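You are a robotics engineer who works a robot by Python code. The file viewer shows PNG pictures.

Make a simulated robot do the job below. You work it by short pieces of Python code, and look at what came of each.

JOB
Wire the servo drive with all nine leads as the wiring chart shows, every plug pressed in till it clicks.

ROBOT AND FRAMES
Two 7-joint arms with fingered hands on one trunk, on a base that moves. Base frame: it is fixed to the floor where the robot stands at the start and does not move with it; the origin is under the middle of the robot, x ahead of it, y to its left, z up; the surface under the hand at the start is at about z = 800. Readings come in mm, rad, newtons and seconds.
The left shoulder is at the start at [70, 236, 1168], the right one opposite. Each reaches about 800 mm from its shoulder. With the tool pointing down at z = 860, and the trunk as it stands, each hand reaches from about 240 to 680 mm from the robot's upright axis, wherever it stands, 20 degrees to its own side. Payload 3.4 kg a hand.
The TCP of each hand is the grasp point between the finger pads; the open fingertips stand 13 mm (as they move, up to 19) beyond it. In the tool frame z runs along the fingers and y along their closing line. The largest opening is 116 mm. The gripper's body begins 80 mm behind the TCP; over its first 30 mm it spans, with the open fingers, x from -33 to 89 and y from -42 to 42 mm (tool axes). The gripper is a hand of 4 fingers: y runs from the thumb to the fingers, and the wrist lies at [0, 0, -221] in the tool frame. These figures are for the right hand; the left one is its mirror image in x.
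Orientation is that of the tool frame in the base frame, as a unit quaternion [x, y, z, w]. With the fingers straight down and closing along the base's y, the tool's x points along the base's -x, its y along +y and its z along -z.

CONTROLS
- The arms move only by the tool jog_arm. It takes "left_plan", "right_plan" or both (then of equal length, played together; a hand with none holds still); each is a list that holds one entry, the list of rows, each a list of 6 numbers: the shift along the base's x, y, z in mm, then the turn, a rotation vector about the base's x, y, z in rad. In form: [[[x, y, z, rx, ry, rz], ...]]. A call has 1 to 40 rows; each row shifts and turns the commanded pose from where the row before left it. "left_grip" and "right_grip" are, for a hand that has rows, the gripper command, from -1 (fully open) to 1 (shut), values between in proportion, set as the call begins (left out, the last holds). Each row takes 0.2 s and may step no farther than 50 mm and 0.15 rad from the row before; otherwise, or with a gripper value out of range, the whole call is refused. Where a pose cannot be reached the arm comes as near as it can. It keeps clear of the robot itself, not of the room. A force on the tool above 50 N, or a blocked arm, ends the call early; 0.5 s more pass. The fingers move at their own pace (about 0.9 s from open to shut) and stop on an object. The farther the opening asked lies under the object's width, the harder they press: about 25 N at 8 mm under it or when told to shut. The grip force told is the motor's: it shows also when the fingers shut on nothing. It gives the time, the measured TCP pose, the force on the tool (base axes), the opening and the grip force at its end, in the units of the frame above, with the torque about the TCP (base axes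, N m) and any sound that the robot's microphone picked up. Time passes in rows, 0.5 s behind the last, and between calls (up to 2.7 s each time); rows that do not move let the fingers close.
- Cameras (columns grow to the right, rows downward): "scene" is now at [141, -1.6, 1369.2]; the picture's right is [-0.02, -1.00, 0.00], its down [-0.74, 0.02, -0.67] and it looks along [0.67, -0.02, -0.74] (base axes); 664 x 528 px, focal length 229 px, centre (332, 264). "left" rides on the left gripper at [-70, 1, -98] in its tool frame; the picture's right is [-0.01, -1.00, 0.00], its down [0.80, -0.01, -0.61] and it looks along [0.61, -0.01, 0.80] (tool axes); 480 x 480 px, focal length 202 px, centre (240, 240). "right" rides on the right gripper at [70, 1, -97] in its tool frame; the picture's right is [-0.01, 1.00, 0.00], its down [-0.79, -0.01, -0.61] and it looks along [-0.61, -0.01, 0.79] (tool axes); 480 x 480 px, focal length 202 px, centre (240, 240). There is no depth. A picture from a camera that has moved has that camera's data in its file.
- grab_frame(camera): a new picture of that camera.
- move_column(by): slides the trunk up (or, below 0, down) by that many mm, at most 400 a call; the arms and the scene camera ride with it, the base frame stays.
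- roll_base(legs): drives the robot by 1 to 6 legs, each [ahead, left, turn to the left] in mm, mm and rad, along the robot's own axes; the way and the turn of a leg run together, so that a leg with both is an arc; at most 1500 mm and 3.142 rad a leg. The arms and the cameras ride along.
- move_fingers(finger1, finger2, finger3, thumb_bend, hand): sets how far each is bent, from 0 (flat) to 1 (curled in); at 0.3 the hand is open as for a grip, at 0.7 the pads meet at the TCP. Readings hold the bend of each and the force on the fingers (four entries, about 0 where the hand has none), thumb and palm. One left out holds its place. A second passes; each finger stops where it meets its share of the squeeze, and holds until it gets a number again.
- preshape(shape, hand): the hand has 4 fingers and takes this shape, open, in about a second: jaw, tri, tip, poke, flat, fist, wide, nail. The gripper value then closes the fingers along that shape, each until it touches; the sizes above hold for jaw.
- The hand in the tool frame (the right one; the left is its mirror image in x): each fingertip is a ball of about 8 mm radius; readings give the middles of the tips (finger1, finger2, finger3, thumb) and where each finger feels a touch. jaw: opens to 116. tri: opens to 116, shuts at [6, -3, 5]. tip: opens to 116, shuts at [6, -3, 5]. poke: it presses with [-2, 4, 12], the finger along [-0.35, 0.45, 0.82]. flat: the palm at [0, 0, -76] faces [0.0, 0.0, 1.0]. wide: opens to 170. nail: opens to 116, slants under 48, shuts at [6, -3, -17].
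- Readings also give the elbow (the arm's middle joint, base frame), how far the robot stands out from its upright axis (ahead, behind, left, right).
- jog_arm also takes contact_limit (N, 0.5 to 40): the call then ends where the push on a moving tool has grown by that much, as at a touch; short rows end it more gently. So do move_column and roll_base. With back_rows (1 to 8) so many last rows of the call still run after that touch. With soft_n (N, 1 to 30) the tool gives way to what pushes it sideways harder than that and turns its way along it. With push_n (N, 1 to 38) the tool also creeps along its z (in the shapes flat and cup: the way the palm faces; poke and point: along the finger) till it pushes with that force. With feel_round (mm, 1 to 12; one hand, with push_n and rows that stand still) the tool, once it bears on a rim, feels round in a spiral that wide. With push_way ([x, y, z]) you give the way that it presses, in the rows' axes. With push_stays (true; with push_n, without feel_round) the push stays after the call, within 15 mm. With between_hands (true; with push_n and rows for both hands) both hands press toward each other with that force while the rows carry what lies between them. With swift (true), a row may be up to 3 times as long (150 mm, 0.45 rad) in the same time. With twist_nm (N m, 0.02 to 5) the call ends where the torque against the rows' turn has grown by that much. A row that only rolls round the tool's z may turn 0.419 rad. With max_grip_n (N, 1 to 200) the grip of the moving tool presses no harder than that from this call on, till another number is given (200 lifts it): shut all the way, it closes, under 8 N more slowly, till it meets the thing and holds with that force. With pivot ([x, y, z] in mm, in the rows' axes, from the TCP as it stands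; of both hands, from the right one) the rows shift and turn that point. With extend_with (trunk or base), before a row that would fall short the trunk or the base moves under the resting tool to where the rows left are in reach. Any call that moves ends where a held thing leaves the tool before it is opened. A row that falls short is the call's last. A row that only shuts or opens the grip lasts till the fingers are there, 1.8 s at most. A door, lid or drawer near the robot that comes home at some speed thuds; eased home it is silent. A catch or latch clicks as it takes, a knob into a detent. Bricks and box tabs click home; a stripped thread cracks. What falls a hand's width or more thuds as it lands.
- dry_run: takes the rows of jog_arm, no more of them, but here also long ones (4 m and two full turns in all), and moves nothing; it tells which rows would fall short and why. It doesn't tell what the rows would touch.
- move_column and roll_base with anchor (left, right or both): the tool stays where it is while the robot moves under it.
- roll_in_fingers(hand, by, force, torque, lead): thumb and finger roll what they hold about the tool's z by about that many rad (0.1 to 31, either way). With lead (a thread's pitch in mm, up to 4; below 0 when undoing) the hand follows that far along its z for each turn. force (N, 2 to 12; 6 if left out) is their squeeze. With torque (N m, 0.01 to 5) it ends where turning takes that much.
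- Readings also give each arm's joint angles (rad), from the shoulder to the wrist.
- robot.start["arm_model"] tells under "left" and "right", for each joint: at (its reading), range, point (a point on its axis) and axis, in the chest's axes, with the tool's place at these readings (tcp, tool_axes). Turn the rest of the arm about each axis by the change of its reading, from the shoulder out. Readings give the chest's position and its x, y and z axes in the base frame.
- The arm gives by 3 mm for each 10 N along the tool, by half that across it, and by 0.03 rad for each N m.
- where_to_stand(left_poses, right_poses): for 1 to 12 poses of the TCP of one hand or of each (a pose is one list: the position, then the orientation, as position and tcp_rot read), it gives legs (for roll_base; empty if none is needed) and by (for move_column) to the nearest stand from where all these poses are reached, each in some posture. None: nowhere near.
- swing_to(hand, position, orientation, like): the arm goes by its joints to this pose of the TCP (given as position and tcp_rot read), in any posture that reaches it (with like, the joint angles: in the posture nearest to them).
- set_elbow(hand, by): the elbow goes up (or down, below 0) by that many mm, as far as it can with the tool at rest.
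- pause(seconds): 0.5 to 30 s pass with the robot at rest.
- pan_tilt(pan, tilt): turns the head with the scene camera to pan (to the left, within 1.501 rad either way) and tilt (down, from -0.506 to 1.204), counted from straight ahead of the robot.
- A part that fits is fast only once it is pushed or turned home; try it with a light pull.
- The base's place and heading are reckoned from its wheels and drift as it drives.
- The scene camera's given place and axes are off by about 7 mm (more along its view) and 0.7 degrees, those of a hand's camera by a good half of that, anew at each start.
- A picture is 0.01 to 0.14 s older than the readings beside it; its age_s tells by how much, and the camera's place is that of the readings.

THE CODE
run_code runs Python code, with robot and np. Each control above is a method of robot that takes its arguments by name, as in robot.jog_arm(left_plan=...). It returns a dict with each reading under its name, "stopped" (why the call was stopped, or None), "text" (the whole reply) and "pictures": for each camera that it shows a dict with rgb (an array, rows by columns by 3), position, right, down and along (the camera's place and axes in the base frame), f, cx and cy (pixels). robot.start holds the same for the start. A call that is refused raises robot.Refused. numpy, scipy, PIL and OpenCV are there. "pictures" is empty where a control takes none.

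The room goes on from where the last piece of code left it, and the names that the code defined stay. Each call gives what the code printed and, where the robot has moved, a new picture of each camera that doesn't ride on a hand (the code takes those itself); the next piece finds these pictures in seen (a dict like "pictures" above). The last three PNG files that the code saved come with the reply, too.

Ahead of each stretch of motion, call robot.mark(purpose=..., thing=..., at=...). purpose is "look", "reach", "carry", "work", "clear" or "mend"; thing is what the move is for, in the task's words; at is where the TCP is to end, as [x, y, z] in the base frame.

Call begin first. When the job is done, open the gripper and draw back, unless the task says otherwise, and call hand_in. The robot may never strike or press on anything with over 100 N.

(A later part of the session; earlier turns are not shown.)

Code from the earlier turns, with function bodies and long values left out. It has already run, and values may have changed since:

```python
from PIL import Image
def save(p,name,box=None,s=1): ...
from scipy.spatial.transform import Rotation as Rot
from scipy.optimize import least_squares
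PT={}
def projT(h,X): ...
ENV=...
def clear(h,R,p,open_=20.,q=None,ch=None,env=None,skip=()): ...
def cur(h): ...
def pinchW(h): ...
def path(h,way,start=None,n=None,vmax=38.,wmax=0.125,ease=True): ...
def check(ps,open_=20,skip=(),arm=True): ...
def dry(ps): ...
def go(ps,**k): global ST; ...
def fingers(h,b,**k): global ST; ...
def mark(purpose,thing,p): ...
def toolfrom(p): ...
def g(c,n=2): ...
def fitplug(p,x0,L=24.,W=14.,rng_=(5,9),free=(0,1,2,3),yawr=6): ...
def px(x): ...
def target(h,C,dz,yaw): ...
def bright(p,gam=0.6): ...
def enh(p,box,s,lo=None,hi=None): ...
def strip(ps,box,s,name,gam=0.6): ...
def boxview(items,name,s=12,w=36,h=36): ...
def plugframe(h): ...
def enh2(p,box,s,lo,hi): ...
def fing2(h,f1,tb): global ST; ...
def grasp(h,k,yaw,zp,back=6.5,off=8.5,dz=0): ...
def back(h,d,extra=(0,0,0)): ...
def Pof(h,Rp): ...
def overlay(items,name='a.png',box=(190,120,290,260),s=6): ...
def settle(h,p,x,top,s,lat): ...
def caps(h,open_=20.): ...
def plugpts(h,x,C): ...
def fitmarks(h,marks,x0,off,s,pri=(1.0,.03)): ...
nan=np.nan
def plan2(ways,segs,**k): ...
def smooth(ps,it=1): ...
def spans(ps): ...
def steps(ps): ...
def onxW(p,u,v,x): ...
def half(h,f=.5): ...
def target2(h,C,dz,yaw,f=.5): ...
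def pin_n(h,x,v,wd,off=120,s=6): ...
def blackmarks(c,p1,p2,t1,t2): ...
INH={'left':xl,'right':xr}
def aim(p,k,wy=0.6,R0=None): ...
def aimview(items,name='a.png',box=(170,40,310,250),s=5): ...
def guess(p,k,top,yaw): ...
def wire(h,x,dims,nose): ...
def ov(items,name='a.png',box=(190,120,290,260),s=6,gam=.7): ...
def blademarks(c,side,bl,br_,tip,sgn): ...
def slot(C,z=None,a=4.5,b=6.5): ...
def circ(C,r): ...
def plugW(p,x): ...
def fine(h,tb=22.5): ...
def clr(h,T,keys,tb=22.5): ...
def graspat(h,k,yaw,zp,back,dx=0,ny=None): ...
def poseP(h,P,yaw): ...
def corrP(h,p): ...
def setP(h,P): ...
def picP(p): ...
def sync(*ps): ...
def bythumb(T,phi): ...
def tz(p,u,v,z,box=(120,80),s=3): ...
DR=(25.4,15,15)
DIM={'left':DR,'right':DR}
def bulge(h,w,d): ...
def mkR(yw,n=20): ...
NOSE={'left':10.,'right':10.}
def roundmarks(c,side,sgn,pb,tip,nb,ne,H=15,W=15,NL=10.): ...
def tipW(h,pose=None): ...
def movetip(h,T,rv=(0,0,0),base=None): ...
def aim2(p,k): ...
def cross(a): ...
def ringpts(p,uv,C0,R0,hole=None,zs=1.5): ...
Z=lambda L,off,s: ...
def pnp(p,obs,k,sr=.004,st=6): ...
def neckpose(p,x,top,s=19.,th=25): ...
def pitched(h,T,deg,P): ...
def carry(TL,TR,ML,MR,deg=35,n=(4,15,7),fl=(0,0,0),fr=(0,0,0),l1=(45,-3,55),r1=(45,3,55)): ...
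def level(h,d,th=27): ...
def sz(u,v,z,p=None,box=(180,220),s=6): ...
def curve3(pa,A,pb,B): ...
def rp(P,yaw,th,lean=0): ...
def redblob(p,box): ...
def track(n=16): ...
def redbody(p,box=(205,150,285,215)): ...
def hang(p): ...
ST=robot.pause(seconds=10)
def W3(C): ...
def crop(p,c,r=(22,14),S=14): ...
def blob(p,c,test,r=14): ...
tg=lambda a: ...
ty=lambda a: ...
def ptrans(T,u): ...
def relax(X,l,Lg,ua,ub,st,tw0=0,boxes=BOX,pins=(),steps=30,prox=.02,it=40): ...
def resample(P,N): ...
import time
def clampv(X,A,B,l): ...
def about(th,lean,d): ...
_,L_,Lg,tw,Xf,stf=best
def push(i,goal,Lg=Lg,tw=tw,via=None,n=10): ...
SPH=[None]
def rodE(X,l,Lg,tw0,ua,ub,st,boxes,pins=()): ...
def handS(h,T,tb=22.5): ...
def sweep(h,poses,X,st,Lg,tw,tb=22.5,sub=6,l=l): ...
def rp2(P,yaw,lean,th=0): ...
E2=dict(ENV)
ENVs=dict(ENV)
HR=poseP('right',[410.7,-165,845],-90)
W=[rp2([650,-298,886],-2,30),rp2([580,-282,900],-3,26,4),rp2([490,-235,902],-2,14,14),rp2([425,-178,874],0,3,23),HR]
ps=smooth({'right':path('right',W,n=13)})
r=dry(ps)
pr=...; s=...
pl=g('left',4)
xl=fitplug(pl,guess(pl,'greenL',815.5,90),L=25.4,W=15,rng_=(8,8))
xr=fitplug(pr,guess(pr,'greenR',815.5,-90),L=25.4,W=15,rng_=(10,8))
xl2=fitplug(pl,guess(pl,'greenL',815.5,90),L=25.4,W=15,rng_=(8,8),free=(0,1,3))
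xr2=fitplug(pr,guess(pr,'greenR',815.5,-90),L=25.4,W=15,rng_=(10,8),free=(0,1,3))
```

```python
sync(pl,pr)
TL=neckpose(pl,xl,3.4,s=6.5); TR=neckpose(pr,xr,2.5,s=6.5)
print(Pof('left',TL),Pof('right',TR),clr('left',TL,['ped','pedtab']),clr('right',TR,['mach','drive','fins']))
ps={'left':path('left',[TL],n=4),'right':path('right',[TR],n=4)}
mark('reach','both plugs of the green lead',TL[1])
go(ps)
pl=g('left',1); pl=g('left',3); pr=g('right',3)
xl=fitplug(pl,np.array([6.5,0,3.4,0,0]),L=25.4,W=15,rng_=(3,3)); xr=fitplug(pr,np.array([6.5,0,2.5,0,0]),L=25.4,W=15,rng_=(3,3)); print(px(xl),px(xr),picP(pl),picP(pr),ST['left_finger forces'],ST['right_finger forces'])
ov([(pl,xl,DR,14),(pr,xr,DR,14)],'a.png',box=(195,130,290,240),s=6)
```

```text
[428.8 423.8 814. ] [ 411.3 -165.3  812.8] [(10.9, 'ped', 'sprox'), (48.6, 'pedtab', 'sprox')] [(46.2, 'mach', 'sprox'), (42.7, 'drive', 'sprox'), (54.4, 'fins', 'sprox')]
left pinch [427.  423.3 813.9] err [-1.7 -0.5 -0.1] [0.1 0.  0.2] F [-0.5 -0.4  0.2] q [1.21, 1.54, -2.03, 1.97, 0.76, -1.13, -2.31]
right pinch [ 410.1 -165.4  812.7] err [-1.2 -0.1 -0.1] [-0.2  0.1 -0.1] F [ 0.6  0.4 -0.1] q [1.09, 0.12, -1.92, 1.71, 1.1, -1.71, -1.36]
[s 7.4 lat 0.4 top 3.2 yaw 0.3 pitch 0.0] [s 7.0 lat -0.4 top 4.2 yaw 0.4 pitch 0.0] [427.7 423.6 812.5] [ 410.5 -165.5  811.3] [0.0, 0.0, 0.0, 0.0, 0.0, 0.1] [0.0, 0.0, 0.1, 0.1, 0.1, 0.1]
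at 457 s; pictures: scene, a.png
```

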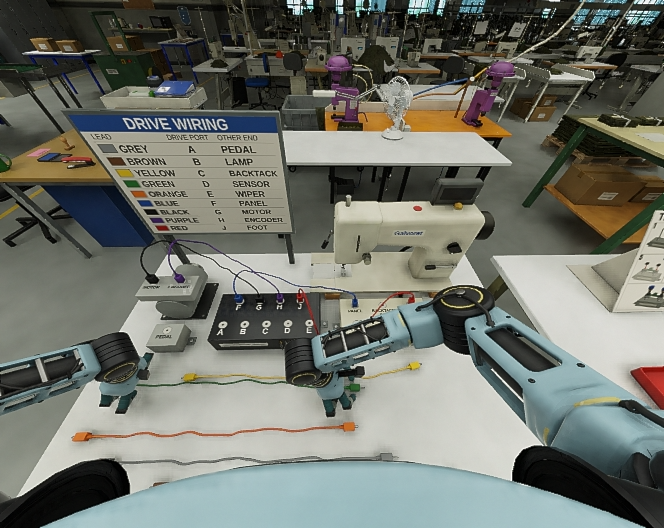

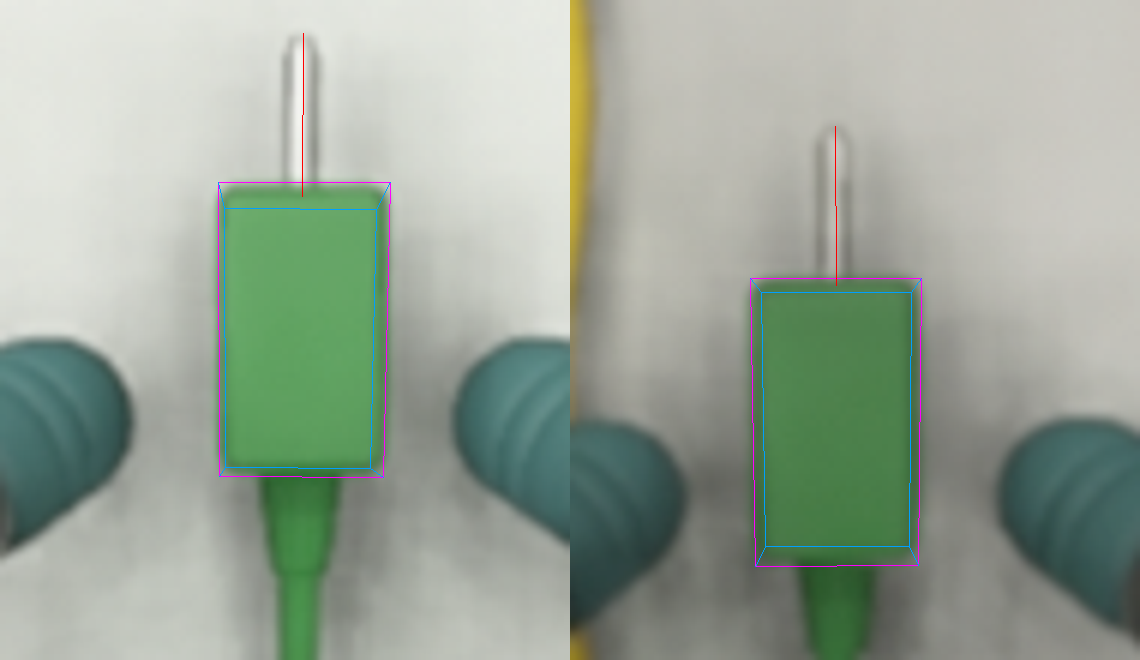

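```python
sync(pl,pr)
fing2('left',0.685,0.675); fing2('right',0.685,0.675)
print(ST['left_finger forces'],ST['right_finger forces'],ST.get('left_touch'),ST.get('right_touch'))
pl=g('left',1); pl=g('left',3); pr=g('right',3)
xl=fitplug(pl,xl,L=25.4,W=15,rng_=(2,3)); xr=fitplug(pr,xr,L=25.4,W=15,rng_=(2,3)); print(px(xl),px(xr))
ov([(pl,xl,DR,14),(pr,xr,DR,14)],'a.png',box=(195,130,290,240),s=6)
```

```text
left bend [0.66, 0.66, 0.66, 0.66] forces [8.8, 0.0, 0.1, 0.0, 8.7, 0.1] tips [-18.9, 12.6, 6.2] [-19.8, -13.4, 5.2] F [-0.1 -0.1  0.3]
right bend [0.65, 0.66, 0.66, 0.67] forces [6.4, 0.1, 0.1, 0.1, 6.7, 0.1] tips [18.6, 14.1, 5.8] [18.3, -13.1, 5.2] F [-0.   0.   0.1]
[8.8, 0.0, 0.0, 0.1, 9.0, 0.1] [6.4, 0.1, 0.1, 0.1, 6.7, 0.1] [[-19.5, 8.4, 6.4], None, None, [-19.0, -7.8, 4.8]] [[19.1, 9.0, 6.2], None, None, [17.7, -6.3, 5.0]]
[s 8.0 lat -1.2 top 3.1 yaw 0.1 pitch 0.0] [s 6.9 lat 1.4 top 2.6 yaw -3.2 pitch 0.0]
at 459 s; pictures: scene, a.png
```

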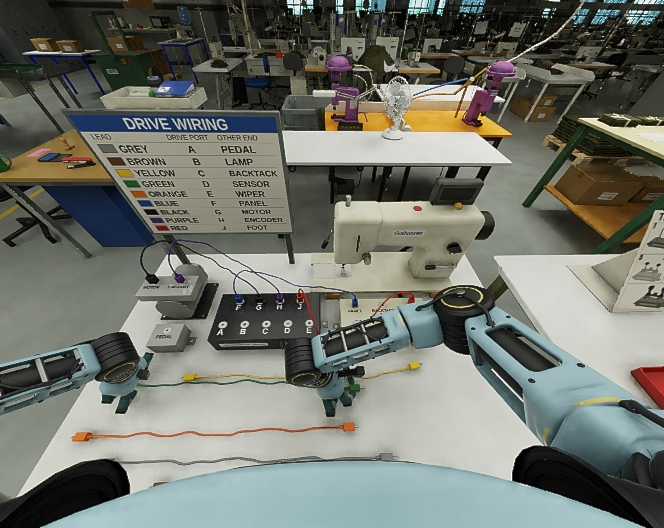

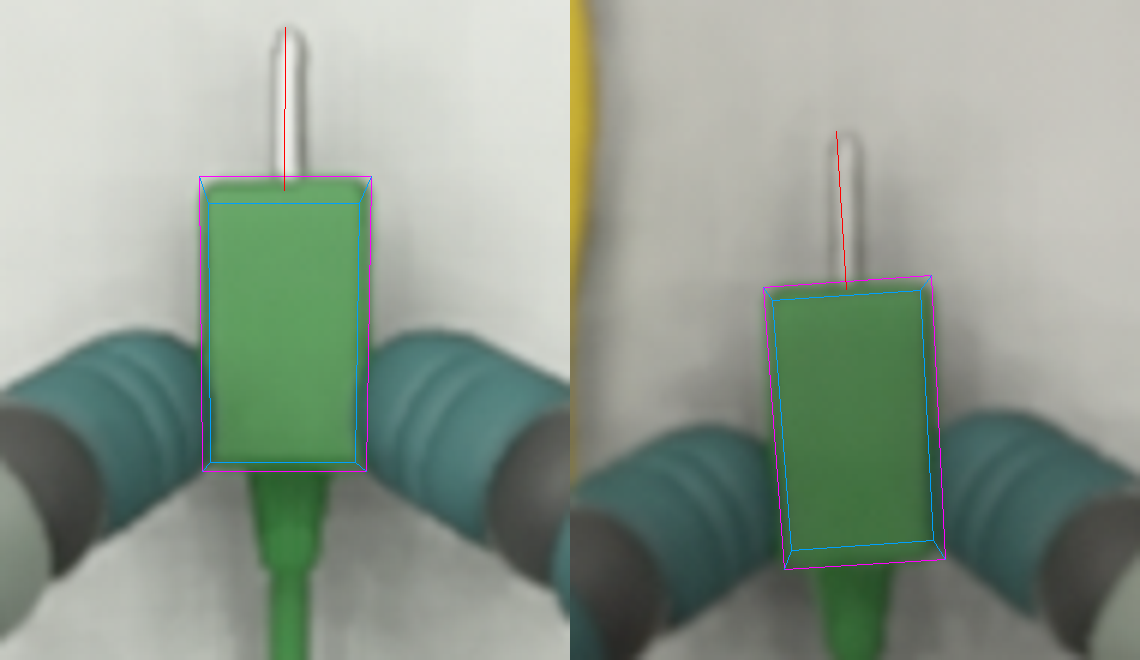

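```python
INH['left']=np.array([8.0,-1.2,3.3,0,0,0]); INH['right']=np.array([7.0,1.4,3.0,0,0,0]); NOSE['left']=NOSE['right']=14.; DIM['left']=DIM['right']=DR
def endf(h,T):
    Rp,o=plugframe(h); n=T[0]@Rp[:,0]; w=T[0]@Rp[:,2]; sh=T[1]+T[0]@o-DIM[h][0]*n; return sh,n,w
def simcarry(ps,L=585,Lg=100,sub=2,N=31,post=None,X=None,verbose=False):
    l=L/(N-2); prev={h:cur(h) for h in ps}; st={'a':0}; a,na,wa=endf('left',prev['left']); b,nb,wb=endf('right',prev['right'])
    t=np.linspace(0,1,N); X=(a+na*l/2)[None]*(1-t[:,None])+(b+nb*l/2)[None]*t[:,None]; X[2:-2,0]+=3*np.sin(t[2:-2]*6*np.pi); X[2:-2,2]-=4; mom=[]; hist=[]
    for i in range(len(ps['left'])):
        P={h:path(h,[ps[h][i]],start=prev[h],n=sub,ease=False) for h in ps}
        for j in range(sub):
            a,na,wa=endf('left',P['left'][j]); b,nb,wb=endf('right',P['right'][j])
            X[0]=a+na*l/2;X[1]=a-na*l/2;X[-1]=b+nb*l/2;X[-2]=b-nb*l/2
            S=[handS(h,P[h][j],14) for h in ps]; SPH[0]=(np.vstack([q[0][7:] for q in S]),np.concatenate([q[1][7:] for q in S]))
            X=relax(X,l,Lg,wa,wb,st,steps=3,it=25,prox=.01)
        prev={h:ps[h][i] for h in ps}; hist.append(X.copy())
    X=relax(X,l,Lg,wa,wb,st,steps=40); Xh=X.copy(); SPH[0]=None
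    Xf_=relax(X,l,Lg,wa,wb,st,steps=60)
    return Xh,Xf_,hist,st
def show(X): return X[3:-2:4].round().astype(int).tolist()
TL=target('left',PT['D']+[1,-1.5,1.4],14+7,3); TR=target('right',PT['SENSOR']+[1.3,-1.5,0],14+7,-10)
print(Pof('left',TL),Pof('right',TR))
for deg,ML,MR in [(35,(560,60,990),(560,-370,990)),(50,(570,70,980),(570,-380,980))]:
    t0=time.time()
    ps=carry(TL,TR,ML,MR,deg=deg,n=(4,16,7),l1=(10,-10,55),r1=(10,-3,55)); check(ps,15); steps(ps)
    print([round(np.linalg.norm(Pof('left',a)-Pof('right',b))) for a,b in zip(ps['left'],ps['right'])])
    Xh,Xe,hist,st=simcarry(ps); print(round(time.time()-t0),'mid',[H[15].round().astype(int).tolist() for H in hist[::3]],'\n held',show(Xh),'\n free',show(Xe))
```

```text
[558.8   9.  912.3] [ 561.4 -358.8  899.7]
left 29 rows; clearance (9.7, 'table', 'tip', 0) margin 0.13 err 0.0 [0.77, 0.72, -1.72, 2.23, -0.45, -1.61, 0.15]
right 29 rows; clearance (8.6, 'table', 'tip', 0) margin 0.02 err 0.0 [0.7, 1.22, -1.67, 2.31, -0.52, -1.33, 0.34]
left 29 max step 25.4 turn 0.113
right 29 max step 19.2 turn 0.115
[589, 588, 587, 585, 580, 572, 563, 553, 544, 534, 525, 515, 506, 496, 487, 477, 468, 458, 449, 439, 427, 410, 393, 380, 372, 369, 368, 368, 368]
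13 mid [[417, 129, 802], [417, 126, 802], [418, 94, 807], [428, 47, 819], [446, -1, 835], [469, -50, 855], [496, -98, 876], [517, -133, 888], [525, -143, 874], [535, -150, 860]] 
 held [[583, -5, 958], [638, -52, 939], [635, -100, 877], [584, -156, 860], [547, -212, 903], [545, -270, 958], [562, -343, 952]] 
 free [[585, 0, 959], [652, -35, 946], [675, -83, 889], [643, -149, 861], [598, -207, 889], [573, -261, 942], [566, -337, 949]]
left 29 rows; clearance (9.7, 'table', 'tip', 0) margin 0.18 err 0.0 [0.86, 0.71, -1.8, 2.23, -0.41, -1.63, 0.21]
right 29 rows; clearance (8.6, 'table', 'tip', 0) margin 0.07 err 0.0 [0.74, 1.22, -1.71, 2.31, -0.52, -1.33, 0.35]
left 29 max step 24.8 turn 0.125
right 29 max step 19.7 turn 0.125
[589, 588, 587, 585, 581, 574, 565, 557, 549, 541, 532, 524, 516, 508, 499, 491, 483, 475, 466, 458, 445, 424, 401, 384, 373, 369, 368, 368, 368]
12 mid [[417, 129, 802], [417, 126, 802], [419, 93, 807], [430, 46, 820], [450, -4, 837], [476, -53, 855], [506, -102, 875], [530, -136, 884], [541, -142, 868], [555, -145, 860]] 
 held [[586, 0, 958], [653, -33, 941], [672, -81, 882], [642, -150, 860], [604, -210, 896], [583, -265, 950], [570, -340, 950]] 
 free [[588, -4, 955], [651, -41, 930], [682, -87, 872], [686, -159, 841], [668, -232, 867], [637, -284, 920], [587, -339, 943]]
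at 459 s; pictures: none, as the robot has not moved
```

```python
SK=['C','E','LAMP','WIPER','BACKTACK','B']
def lanes(X,keys=SK):
    XX=resample(X,150)[0]; out=[]
    for k in keys:
        h='left' if k in 'ABCDE' else 'right'; T=target(h,PT[k],8,0); C,rad=handS(h,T,14)
        dh=(np.linalg.norm(XX[:,None]-C[None],axis=2)-rad).min(); dp=np.linalg.norm(XX[:,None]-(PT[k]+np.array([[0,0,z] for z in range(0,60,6)]))[None],axis=2).min()
        out.append('%s hand %.0f plug %.0f'%(k,dh,dp))
    return '; '.join(out)
print('red',lanes(Xf))
for deg,ML,MR in [(0,(530,40,935),(530,-365,925)),(10,(510,30,930),(510,-365,920)),(60,(600,90,1010),(600,-400,1000)),(65,(590,130,1010),(590,-390,1010))]:
    t0=time.time()
    ps=carry(TL,TR,ML,MR,deg=deg,n=(4,16,7 if deg>30 else 4),l1=(10,-10,55),r1=(10,-3,55)); check(ps,15); steps(ps)
    Xh,Xe,hist,st=simcarry(ps); print(deg,'mid',[H[15].round().astype(int).tolist() for H in hist[::4]],'\n held',show(Xh),'\n free',show(Xe),'\n',lanes(Xe))
```

```text
red C hand 38 plug 99; E hand -3 plug 30; LAMP hand -5 plug 36; WIPER hand 9 plug 12; BACKTACK hand -3 plug 43; B hand 94 plug 157
left 26 rows; clearance (9.7, 'table', 'tip', 0) margin 0.02 err 52.3 [0.3, 0.69, -1.27, 2.23, -0.64, -1.44, -0.13]
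right 26 rows; clearance (8.6, 'table', 'tip', 0) margin 0.02 err 34.3 [0.54, 1.22, -1.51, 2.31, -0.54, -1.3, 0.3]
left 26 max step 25.1 turn 0.133
right 26 max step 16.4 turn 0.137
0 mid [[417, 129, 802], [417, 120, 803], [416, 65, 807], [425, 3, 815], [445, -61, 828], [463, -116, 851], [462, -134, 854]] 
 held [[534, 2, 952], [469, -26, 919], [442, -79, 866], [444, -155, 844], [464, -227, 871], [496, -281, 921], [546, -338, 942]] 
 free [[539, -6, 954], [478, -48, 929], [446, -95, 873], [438, -168, 843], [454, -241, 868], [488, -292, 920], [544, -341, 942]] 
 C hand 8 plug 62; E hand -4 plug 58; LAMP hand 26 plug 122; WIPER hand -9 plug 73; BACKTACK hand -3 plug 105; B hand 62 plug 122
left 26 rows; clearance (9.7, 'table', 'tip', 0) margin 0.02 err 61.4 [0.35, 0.7, -1.32, 2.23, -0.62, -1.46, -0.1]
right 26 rows; clearance (8.6, 'table', 'tip', 0) margin 0.02 err 48.9 [0.55, 1.22, -1.51, 2.31, -0.54, -1.3, 0.3]
left 26 max step 25.2 turn 0.126
right 26 max step 18.2 turn 0.130
10 mid [[417, 129, 802], [417, 120, 803], [415, 65, 805], [418, 3, 814], [435, -63, 819], [456, -122, 833], [458, -141, 843]] 
 held [[534, 1, 951], [470, -28, 918], [445, -80, 864], [446, -156, 841], [465, -228, 868], [496, -282, 919], [546, -338, 942]] 
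 free [[539, -6, 954], [478, -48, 929], [447, -95, 872], [439, -168, 842], [455, -241, 867], [488, -292, 919], [544, -341, 942]] 
 C hand 9 plug 62; E hand -4 plug 58; LAMP hand 27 plug 121; WIPER hand -9 plug 73; BACKTACK hand -3 plug 105; B hand 62 plug 122
left 29 rows; clearance (9.7, 'table', 'tip', 0) margin 0.16 err 0.0 [0.97, 0.68, -1.91, 2.23, -0.35, -1.66, 0.28]
right 29 rows; clearance (8.6, 'table', 'tip', 0) margin 0.06 err 0.0 [0.78, 1.22, -1.75, 2.31, -0.51, -1.34, 0.36]
left 29 max step 26.6 turn 0.150
right 29 max step 22.1 turn 0.150
60 mid [[417, 129, 802], [418, 121, 803], [432, 60, 828], [467, -8, 859], [512, -76, 891], [559, -138, 920], [570, -146, 892], [601, -151, 864]] 
 held [[588, -2, 956], [653, -36, 933], [681, -82, 873], [678, -155, 845], [658, -225, 875], [628, -278, 928], [583, -338, 945]] 
 free [[587, -7, 954], [648, -49, 929], [681, -96, 873], [691, -168, 843], [678, -242, 868], [646, -293, 920], [589, -342, 943]] 
 C hand 27 plug 62; E hand 22 plug 58; LAMP hand 99 plug 126; WIPER hand 38 plug 77; BACKTACK hand -5 plug 31; B hand 65 plug 122
left 29 rows; clearance (9.7, 'table', 'tip', 0) margin 0.16 err 0.0 [0.98, 0.68, -1.91, 2.23, -0.35, -1.67, 0.29]
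right 29 rows; clearance (8.6, 'table', 'tip', 0) margin 0.05 err 0.0 [0.8, 1.22, -1.78, 2.31, -0.51, -1.34, 0.37]
left 29 max step 35.3 turn 0.162
right 29 max step 21.5 turn 0.162
65 mid [[417, 129, 802], [418, 121, 803], [434, 64, 833], [471, 1, 868], [516, -62, 903], [561, -122, 936], [568, -133, 911], [601, -142, 880]] 
 held [[588, -2, 956], [653, -35, 932], [682, -80, 873], [678, -153, 843], [656, -223, 873], [627, -277, 925], [583, -337, 944]] 
 free [[587, -7, 954], [647, -49, 929], [680, -96, 873], [691, -168, 842], [678, -242, 867], [645, -293, 920], [589, -342, 943]] 
 C hand 27 plug 62; E hand 22 plug 58; LAMP hand 99 plug 125; WIPER hand 38 plug 77; BACKTACK hand -5 plug 31; B hand 65 plug 122
at 459 s; pictures: none, as the robot has not moved
```

```python
ps=carry(TL,TR,(592,115,1025),(592,-395,1018),deg=56,n=(4,16,10),l1=(12,-10,58),r1=(12,-3,58)); check(ps,15); steps(ps)
print([round(np.linalg.norm(Pof('left',a)-Pof('right',b))) for a,b in zip(ps['left'],ps['right'])])
for h in ps: print(h,[clear(h,T[0],T[1],15) for T in ps[h][2::3]])
Xh,Xe,hist,st=simcarry(ps); print('mid',[H[15].round().astype(int).tolist() for H in hist[::2]],'\n held',show(Xh),'\n free',show(Xe),'\n',lanes(Xe))
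XR=resample(Xf,100)[0]
print([round(np.linalg.norm(resample(H,100)[0][:,None]-XR[None],axis=2).min()) for H in hist])
r=dry(ps)
```

```text
left 32 rows; clearance (9.9, 'table', 'tip', 0) margin 0.14 err 0.0 [0.91, 0.7, -1.85, 2.23, -0.39, -1.65, 0.24]
right 32 rows; clearance (8.8, 'table', 'tip', 0) margin 0.03 err 0.0 [0.73, 1.22, -1.7, 2.31, -0.52, -1.33, 0.35]
left 32 max step 24.2 turn 0.104
right 32 max step 22.0 turn 0.106
[589, 588, 587, 585, 582, 577, 573, 568, 564, 559, 555, 550, 546, 541, 537, 532, 528, 523, 519, 515, 503, 478, 448, 421, 400, 384, 373, 369, 368, 368, 368, 368]
left [(20.8, 'ped', 'spare'), (44.6, 'ped', 'spare'), (53.8, 'motor', 'spare'), (59.0, 'motbox', 'spare'), (82.4, 'motbox', 'spare'), (105.0, 'pF', 'tip'), (112.1, 'pG', 'tip'), (105.0, 'pH', 'tip'), (87.7, 'pJ', 'tip'), (52.9, 'drive', 'tip')]
right [(34.6, 'table', 'tip'), (46.7, 'mach', 'spare'), (54.5, 'mach', 'spare'), (71.7, 'mach', 'tip'), (92.1, 'mach', 'tip'), (101.0, 'pFOOT', 'tip'), (91.1, 'pillar', 'spare'), (99.9, 'pFOOT', 'tip'), (77.1, 'pFOOT', 'tip'), (49.5, 'pFOOT', 'tip')]
mid [[417, 129, 802], [417, 128, 802], [418, 121, 805], [424, 94, 820], [435, 62, 837], [452, 30, 854], [471, -2, 872], [493, -35, 890], [516, -68, 909], [540, -100, 929], [560, -128, 944], [562, -137, 938], [566, -141, 923], [582, -144, 904], [597, -147, 890], [610, -150, 883]] 
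 held [[588, -3, 955], [652, -38, 933], [684, -85, 875], [686, -157, 846], [667, -229, 873], [635, -283, 924], [585, -339, 944]] 
 free [[587, -7, 954], [647, -49, 930], [681, -97, 874], [692, -169, 845], [680, -243, 869], [647, -295, 921], [589, -342, 943]] 
 C hand 27 plug 62; E hand 22 plug 58; LAMP hand 100 plug 127; WIPER hand 38 plug 78; BACKTACK hand -4 plug 33; B hand 65 plug 122
[118, 110, 101, 92, 82, 70, 58, 47, 38, 31, 25, 18, 12, 7, 2, 6, 9, 12, 12, 8, 2, 3, 6, 12, 19, 25, 30, 34, 35, 34, 32, 31]
every row is in reach
left fingertips at the last pose, as now bent (base frame): [[807.0, 38.0, 912.0], [801.0, 31.0, 956.0], [806.0, 73.0, 956.0], [808.0, 65.0, 912.0]]
right fingertips at the last pose, as now bent (base frame): [[752.0, -297.0, 899.0], [749.0, -290.0, 943.0], [735.0, -329.0, 943.0], [742.0, -323.0, 900.0]]
at 459 s; pictures: scene
```

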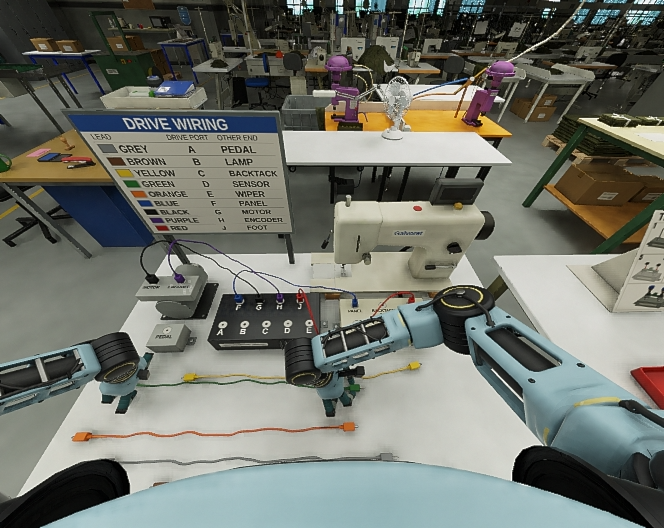

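```python
ps=carry(TL,TR,(632,125,1052),(630,-395,1045),deg=56,n=(4,16,11),l1=(8,-10,62),r1=(8,-3,62),fl=(-15,0,22),fr=(-15,0,22)); check(ps,15); steps(ps)
for h in ps: print(h,[clear(h,T[0],T[1],15) for T in ps[h][2::3]])
Xh,Xe,hist,st=simcarry(ps); print('mid',[H[15].round().astype(int).tolist() for H in hist[::2]],'\n held',show(Xh),'\n free',show(Xe),'\n',lanes(Xe))
print([round(np.linalg.norm(resample(H,100)[0][:,None]-XR[None],axis=2).min()) for H in hist])
r=dry(ps)
```

```text
left 33 rows; clearance (10.1, 'table', 'tip', 0) margin 0.13 err 0.0 [0.94, 0.69, -1.88, 2.23, -0.37, -1.66, 0.26]
right 33 rows; clearance (9.0, 'table', 'tip', 0) margin 0.02 err 5.0 [0.74, 1.22, -1.71, 2.31, -0.52, -1.33, 0.35]
left 33 max step 27.7 turn 0.104
right 33 max step 24.4 turn 0.106
left [(22.9, 'ped', 'spare'), (55.2, 'ped', 'spare'), (73.4, 'motbox', 'spare'), (84.2, 'motbox', 'spare'), (97.6, 'motbox', 'tip'), (124.7, 'pF', 'tip'), (132.5, 'pG', 'tip'), (120.8, 'pH', 'tip'), (102.9, 'pJ', 'tip'), (74.8, 'pJ', 'tip'), (34.3, 'drive', 'tip')]
right [(36.3, 'table', 'tip'), (57.2, 'mach', 'spare'), (79.7, 'mach', 'spare'), (105.8, 'mach', 'tip'), (120.3, 'arm', 'spare'), (91.6, 'arm', 'spare'), (63.2, 'arm', 'spare'), (103.2, 'arm', 'spare'), (94.4, 'pFOOT', 'tip'), (61.4, 'pFOOT', 'tip'), (32.2, 'mach', 'tip')]
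mid [[417, 129, 802], [417, 128, 802], [418, 121, 808], [424, 94, 832], [438, 62, 858], [457, 31, 885], [478, -1, 909], [502, -34, 933], [529, -66, 954], [557, -98, 974], [582, -126, 988], [582, -137, 980], [586, -142, 967], [598, -145, 952], [614, -147, 939], [630, -151, 933], [647, -154, 932]] 
 held [[585, 1, 959], [655, -32, 958], [702, -85, 920], [711, -161, 898], [688, -235, 917], [643, -293, 950], [584, -344, 947]] 
 free [[586, -5, 956], [650, -47, 940], [690, -97, 892], [705, -170, 865], [690, -245, 886], [651, -299, 931], [589, -344, 944]] 
 C hand 27 plug 62; E hand 22 plug 59; LAMP hand 102 plug 139; WIPER hand 38 plug 82; BACKTACK hand -1 plug 41; B hand 65 plug 122
[118, 110, 101, 93, 84, 72, 61, 51, 44, 38, 32, 27, 23, 19, 17, 16, 17, 20, 27, 38, 45, 46, 47, 50, 53, 56, 58, 48, 39, 35, 35, 35, 35]
every row is in reach
left fingertips at the last pose, as now bent (base frame): [[807.0, 38.0, 912.0], [801.0, 32.0, 956.0], [806.0, 73.0, 956.0], [808.0, 65.0, 913.0]]
right fingertips at the last pose, as now bent (base frame): [[752.0, -297.0, 899.0], [749.0, -290.0, 943.0], [735.0, -329.0, 943.0], [742.0, -322.0, 900.0]]
at 459 s; pictures: scene
```

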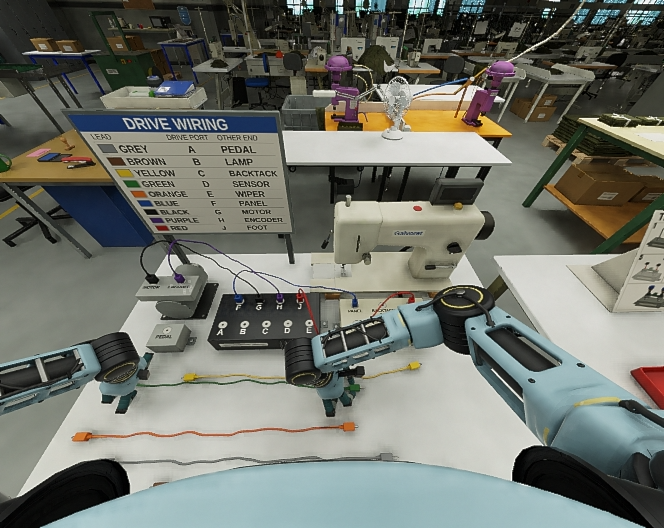

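```python
mark('carry','green lead to port D and SENSOR',TL[1])
go(ps)
pl=g('left',1); pl=g('left',4); pr=g('right',4); s=g('scene',4)
print(ST['left_finger forces'],ST['right_finger forces'])
save(s,'a.png',(220,220,460,370),4.5)
save(bright(pl,.7),'b.png',(90,60,400,300),3.6); save(bright(pr,.8),'c.png',(90,60,400,300),3.6)
```

```text
left pinch [562.7   8.1 912.6] err [ 4.  -0.8  0.2] [-0.2  0.3  0.2] F [-0.1  0.5 -0.1] q [1.24, 0.58, -2.16, 2.23, -0.19, -1.72, 0.5]
right pinch [ 564.  -358.5  899. ] err [ 2.6  0.3 -0.6] [-0.1  0.  -0.2] F [ 0.3  0.4 -0.1] q [0.98, 1.18, -1.96, 2.31, -0.48, -1.38, 0.42]
[8.5, 0.1, 0.1, 0.0, 8.5, 0.1] [6.2, 0.0, 0.0, 0.1, 6.3, 0.1]
at 467 s; pictures: scene, a.png, b.png, c.png
```

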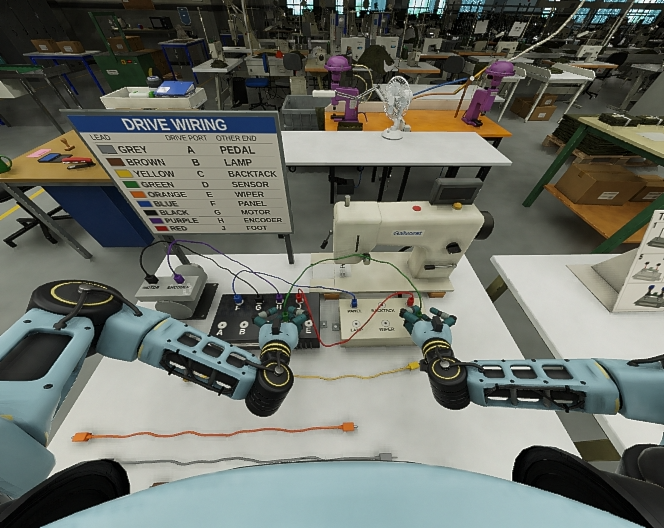

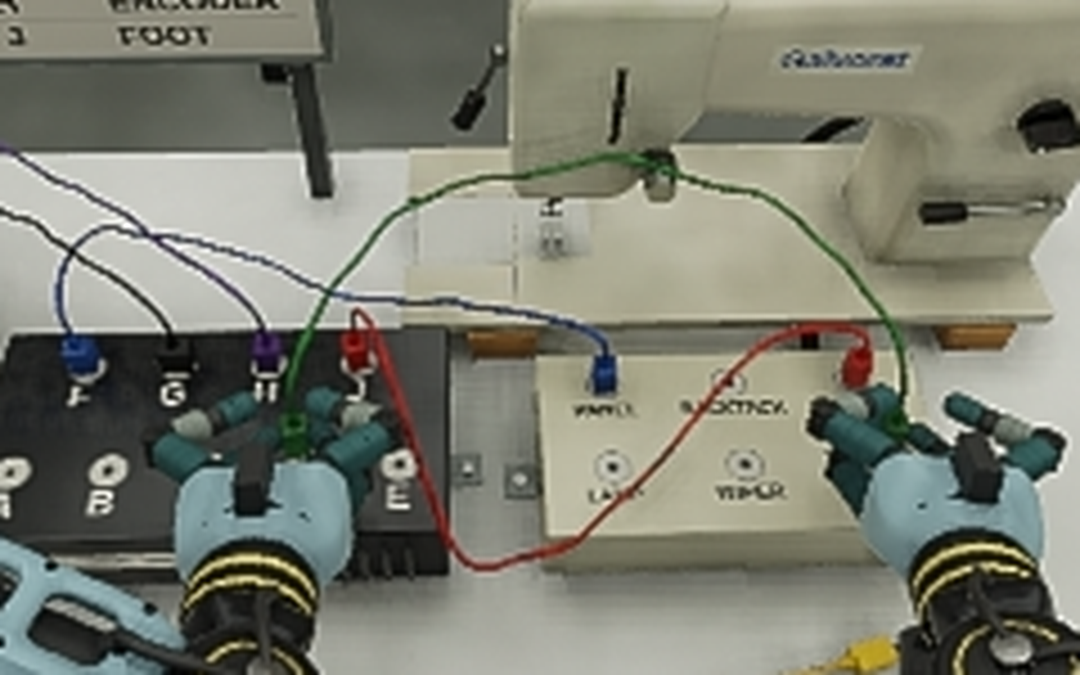

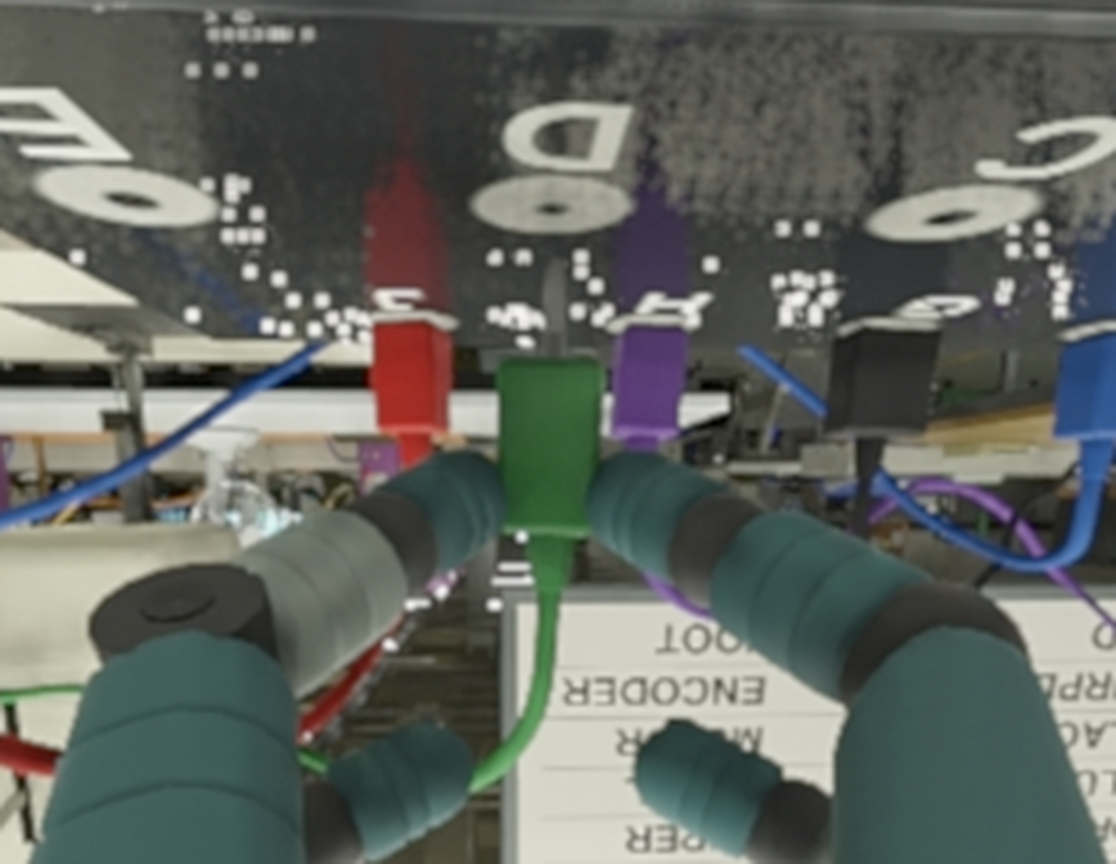

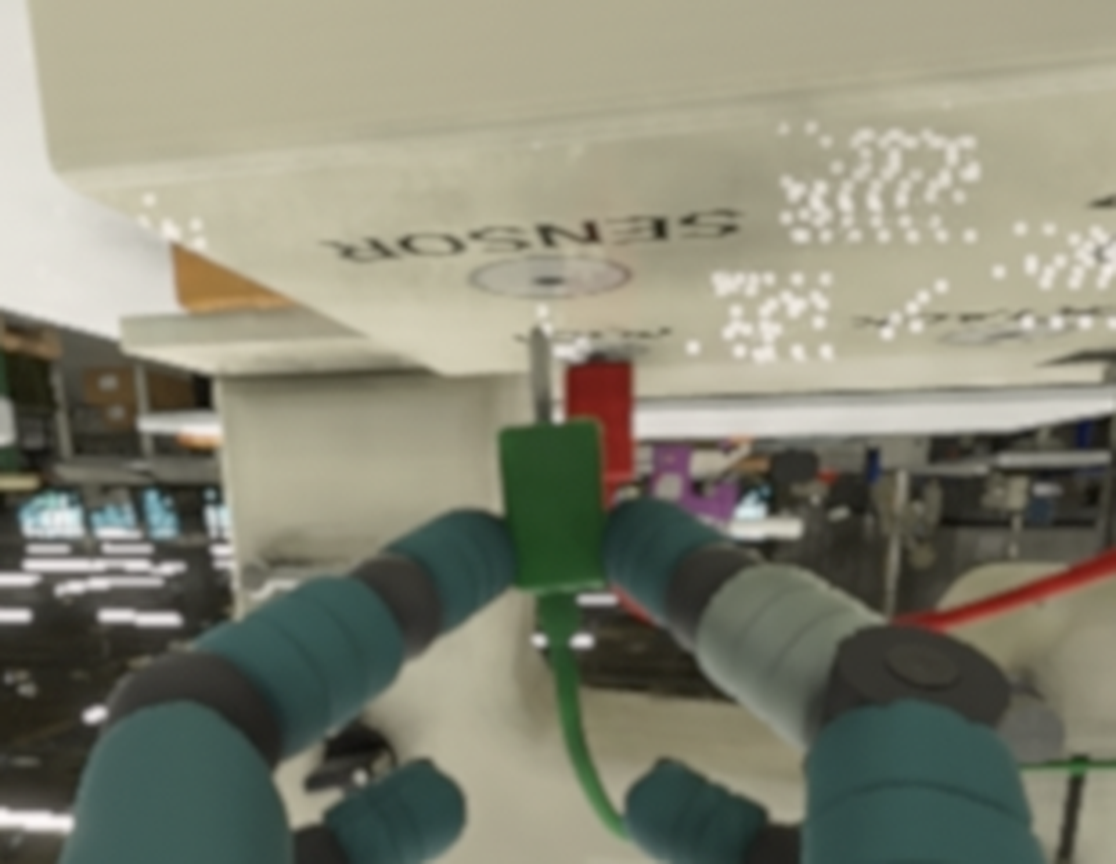

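```python
pl=g('left',6); pr=g('right',6)
im=Image.new('RGB',(1120,1200))
im.paste(Image.fromarray(bright(pl,.6)['rgb']).crop((215,100,271,220)).resize((560,1200),Image.BICUBIC),(0,0))
im.paste(Image.fromarray(bright(pr,.8)['rgb']).crop((215,120,271,240)).resize((560,1200),Image.BICUBIC),(560,0)); im.save('a.png')
sync(pl,pr)
rl=aim2(pl,'D'); rr=aim2(pr,'SENSOR')
C=pnp(pl,dict(zip('EDC',Z([(128,200),(551,207),(950,216)],(90,60),3.6))),'D')
```

```text
left D ring [565.8   7.  869.2] r 11.27 by size [562.5   6.7 870.4] map [562.1   9.5 869.2] 
   tip [566.2   6.6 877.2] lean [-0.2 -0.2] pinch [562.1   7.7 912. ] cam [447.3  -1.2 910.7]
right SENSOR ring [ 568.6 -358.4  859. ] r 11.27 by size [ 567.8 -358.2  859.2] map [ 564.8 -356.7  859. ] 
   tip [ 568.1 -358.8  866.2] lean [-0.2 -0.1] pinch [ 563.6 -359.4  899.9] cam [ 450.1 -338.9  890.6]
left shift [ 2.3 -2.6  0.4] [-0. -0.  0.] sd [0.5 0.6 0.5] res [-0.1 -0.2  0.1  0.1 -0.   0. ] -> D [564.4   6.8 869.6] offset [-1.8  0.2 -7.6]
at 467 s; pictures: a.png
```

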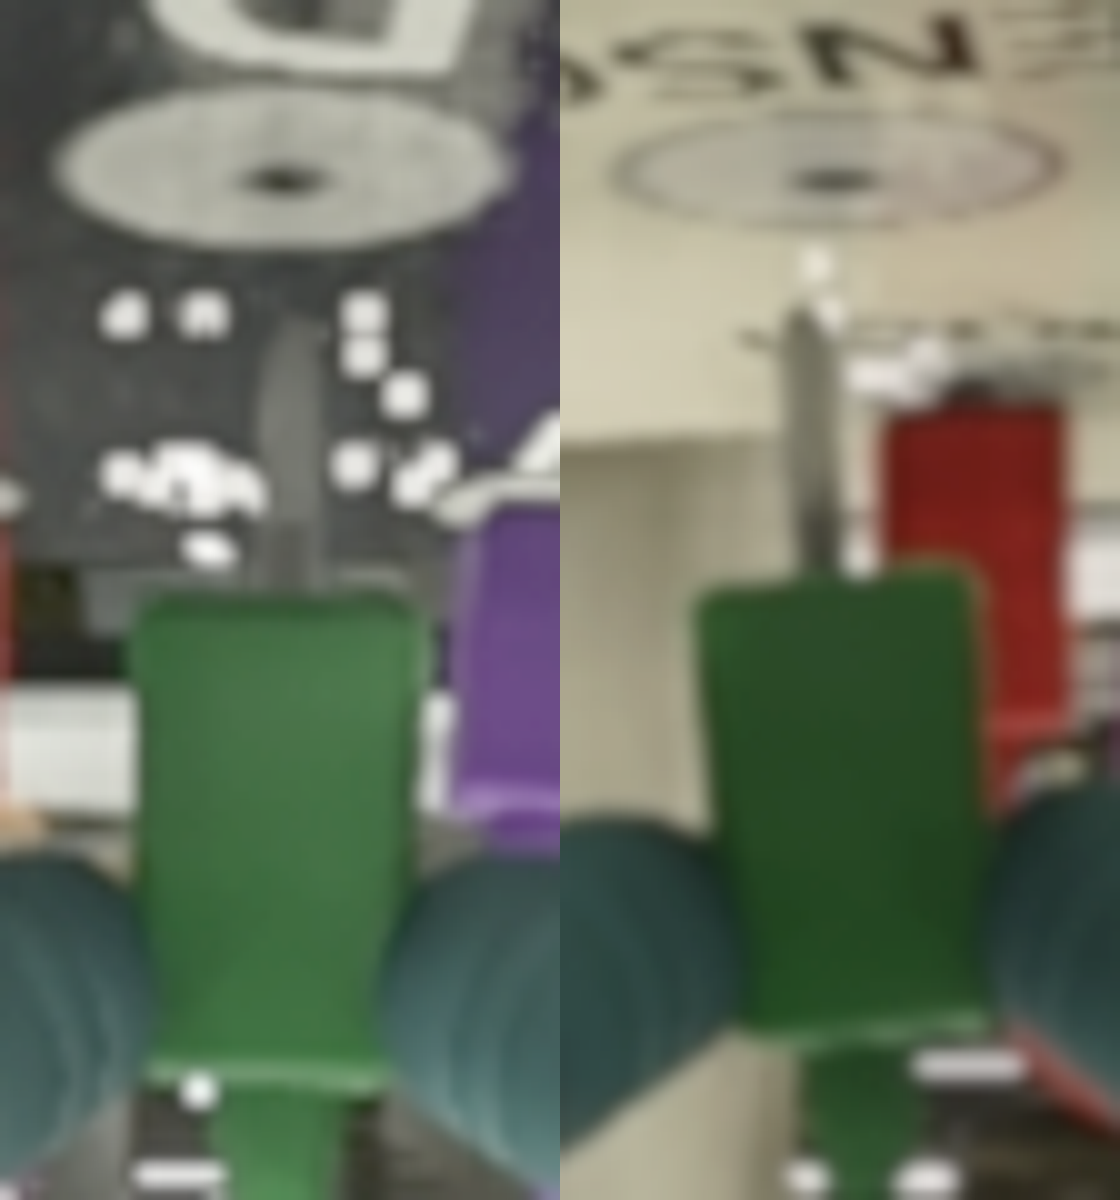

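```python
def fitpiv(h,marks,x0,off,s,sig=(1.0,.6)):
    """x0: pose when gripped; the pinch keeps its place on the plug"""
    C=np.array([m[0] for m in marks],float); U=np.array([m[1] for m in marks],float)/s+off
    def loc(x):
        Rr=Rot.from_rotvec([0,0,x[3]]).as_matrix()@Rot.from_rotvec([0,x[4],0]).as_matrix()@Rot.from_rotvec([x[5],0,0]).as_matrix(); return -Rr.T@x[:3]
    l0=loc(x0)
    def f(x):
        e=(projT(h,plugpts(h,x,C))-U); e[np.isnan(e)]=0; d=loc(x)-l0
        return np.concatenate([e.ravel()/.5,[d[0]/sig[0],d[2]/sig[1],x[5]/.15]])
    r_=least_squares(f,x0); print(h,px(r_.x),'roll %.1f'%np.degrees(r_.x[5]),'res',(r_.fun[:-3]*.5).round(1).tolist()); return r_.x
G0={h:INH[h].copy() for h in INH}
ml=roundmarks([(130,590),(427,590),(nan,1090),(nan,1082)],None,1,291,(293,315),280,nan,NL=14.)
mr=roundmarks([(135,585),(422,560),(nan,1030),(nan,1045)],None,1,258,(243,305),303,nan,NL=14.)
xl=fitpiv('left',ml,G0['left'],(215,100),10); xr=fitpiv('right',mr,G0['right'],(215,120),10)
INH['left']=xl; INH['right']=xr
ov([(pl,xl,DR,14),(pr,xr,DR,14)],'a.png',box=(215,110,275,235),s=8)
for p in (pl,pr):
    T=toolfrom(p); print(tipW(p['cam'],T),np.degrees((T[0]@plugframe(p['cam'])[0][:,0])[:2]))
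```

```text
left [s 7.8 lat -1.3 top 4.0 yaw 0.8 pitch -5.7] roll 5.0 res [0.3, -0.1, -0.2, 0.1, 0.0, -0.0, 0.0, 0.1, -0.2, 0.0, 0.0, -0.0, 0.0, 0.0, 0.0, 0.0]
right [s 6.8 lat 2.4 top 3.0 yaw -4.2 pitch -4.3] roll -4.5 res [0.1, -0.3, -0.4, -0.2, 0.0, -0.3, 0.0, 0.9, 0.4, 0.0, 0.1, -0.1, -0.2, 0.0, 0.0, 0.0]
[562.7   7.4 876.8] [-5.9  0.2]
[ 565.9 -360.   866. ] [-5.1 -3.4]
at 467 s; pictures: a.png
```

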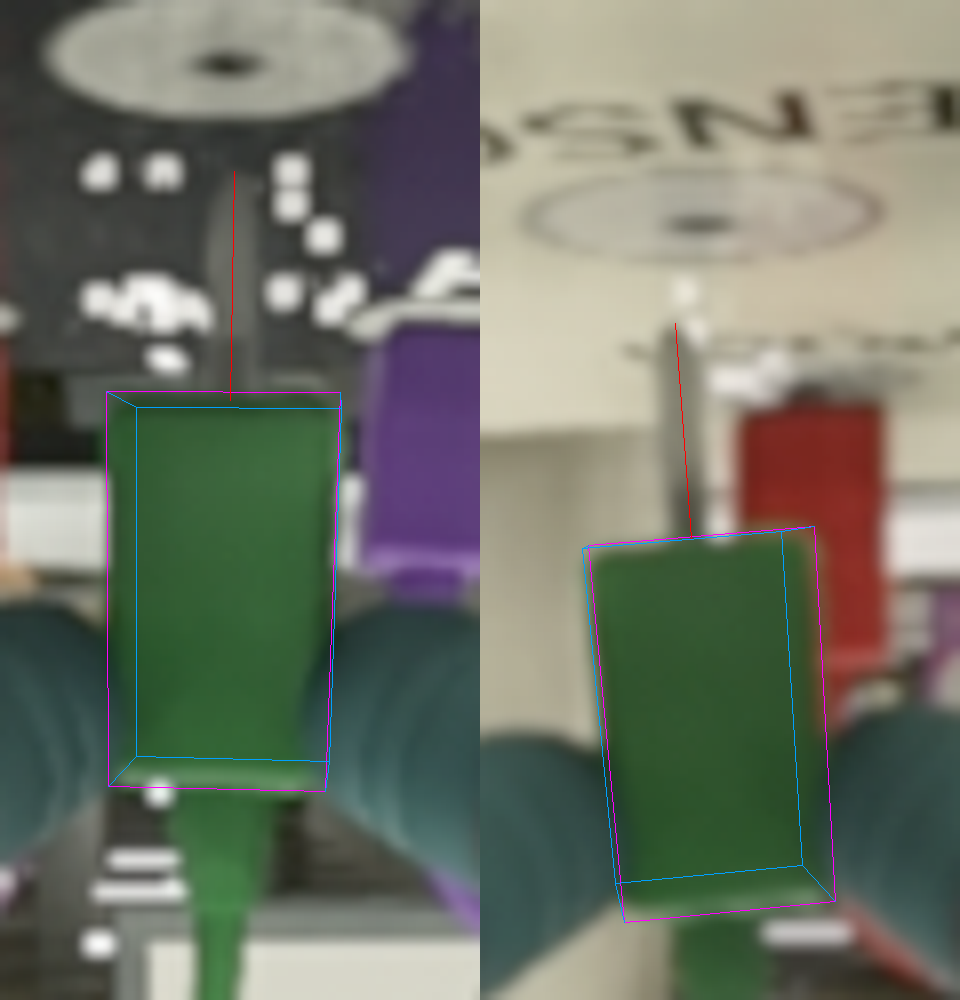

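```python
CL=np.array([564.0,6.8,869.8]); CR=np.array([568.0,-358.3,859.1])
TL=movetip('left',CL+[0,0,2.5],rv=(-0.2,-5,0)); TR=movetip('right',CR+[0,0,2.5],rv=(3.2,-4.5,0))
ps={'left':path('left',[TL],n=3),'right':path('right',[TR],n=3)}; check(ps,15)
mark('work','green plugs into D and SENSOR',TL[1])
go(ps)
def both(boxl=(215,110,275,235),boxr=(215,125,275,250),S=8,gl=.6,gr=.8):
    global pl,pr
    pl=g('left',1); pl=g('left',5); pr=g('right',5); w=(boxl[2]-boxl[0])*S; H=(boxl[3]-boxl[1])*S
    im=Image.new('RGB',(2*w,H)); im.paste(Image.fromarray(bright(pl,gl)['rgb']).crop(boxl).resize((w,H),Image.BICUBIC),(0,0)); im.paste(Image.fromarray(bright(pr,gr)['rgb']).crop(boxr).resize((w,H),Image.BICUBIC),(w,0)); im.save('a.png')
    for p in (pl,pr): print(p['cam'],'pinch',picP(p),'tip',tipW(p['cam'],toolfrom(p)))
both(); sync(pl,pr); rl=aim2(pl,'D'); rr=aim2(pr,'SENSOR')
```

```text
left 3 rows; clearance (29.1, 'drive', 'tip', 2) margin 0.31 err 0.1 [0.82, 0.7, -1.83, 2.18, -0.54, -1.63, 0.26]
right 3 rows; clearance (26.6, 'mach', 'tip', 2) margin 0.23 err 0.0 [0.71, 1.19, -1.74, 2.26, -0.65, -1.34, 0.48]
left pinch [559.2   6.8 908.6] err [-1.2 -0.5  1.3] [ 0.2 -0.1 -0.2] F [0.1 0.7 0.2] q [1.15, 0.57, -2.16, 2.18, -0.34, -1.76, 0.5]
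right pinch [ 563.1 -359.2  895.3] err [0.1 0.4 0.2] [-0.2 -0.2 -0. ] F [0.2 0.5 0. ] q [0.93, 1.18, -1.98, 2.26, -0.62, -1.39, 0.54]
left pinch [559.3   8.  907.4] tip [563.    7.7 872.4]
right pinch [ 561.5 -361.5  894.7] tip [ 566.7 -360.5  861.1]
left D ring [565.6   7.4 869.2] r 11.43 by size [560.5   7.  870.3] map [562.1   9.5 869.2] 
   tip [563.    7.7 872.4] lean [-1.   0.3] pinch [559.3   8.  907.4] cam [445.   -0.9 896.2]
right SENSOR ring [ 563.6 -359.3  859. ] r 10.88 by size [ 566.9 -359.9  858.5] map [ 564.8 -356.7  859. ] 
   tip [ 566.7 -360.5  861.1] lean [-0.3 -0.5] pinch [ 561.5 -361.5  894.7] cam [ 449.3 -340.1  877. ]
at 468 s; pictures: scene, a.png
```

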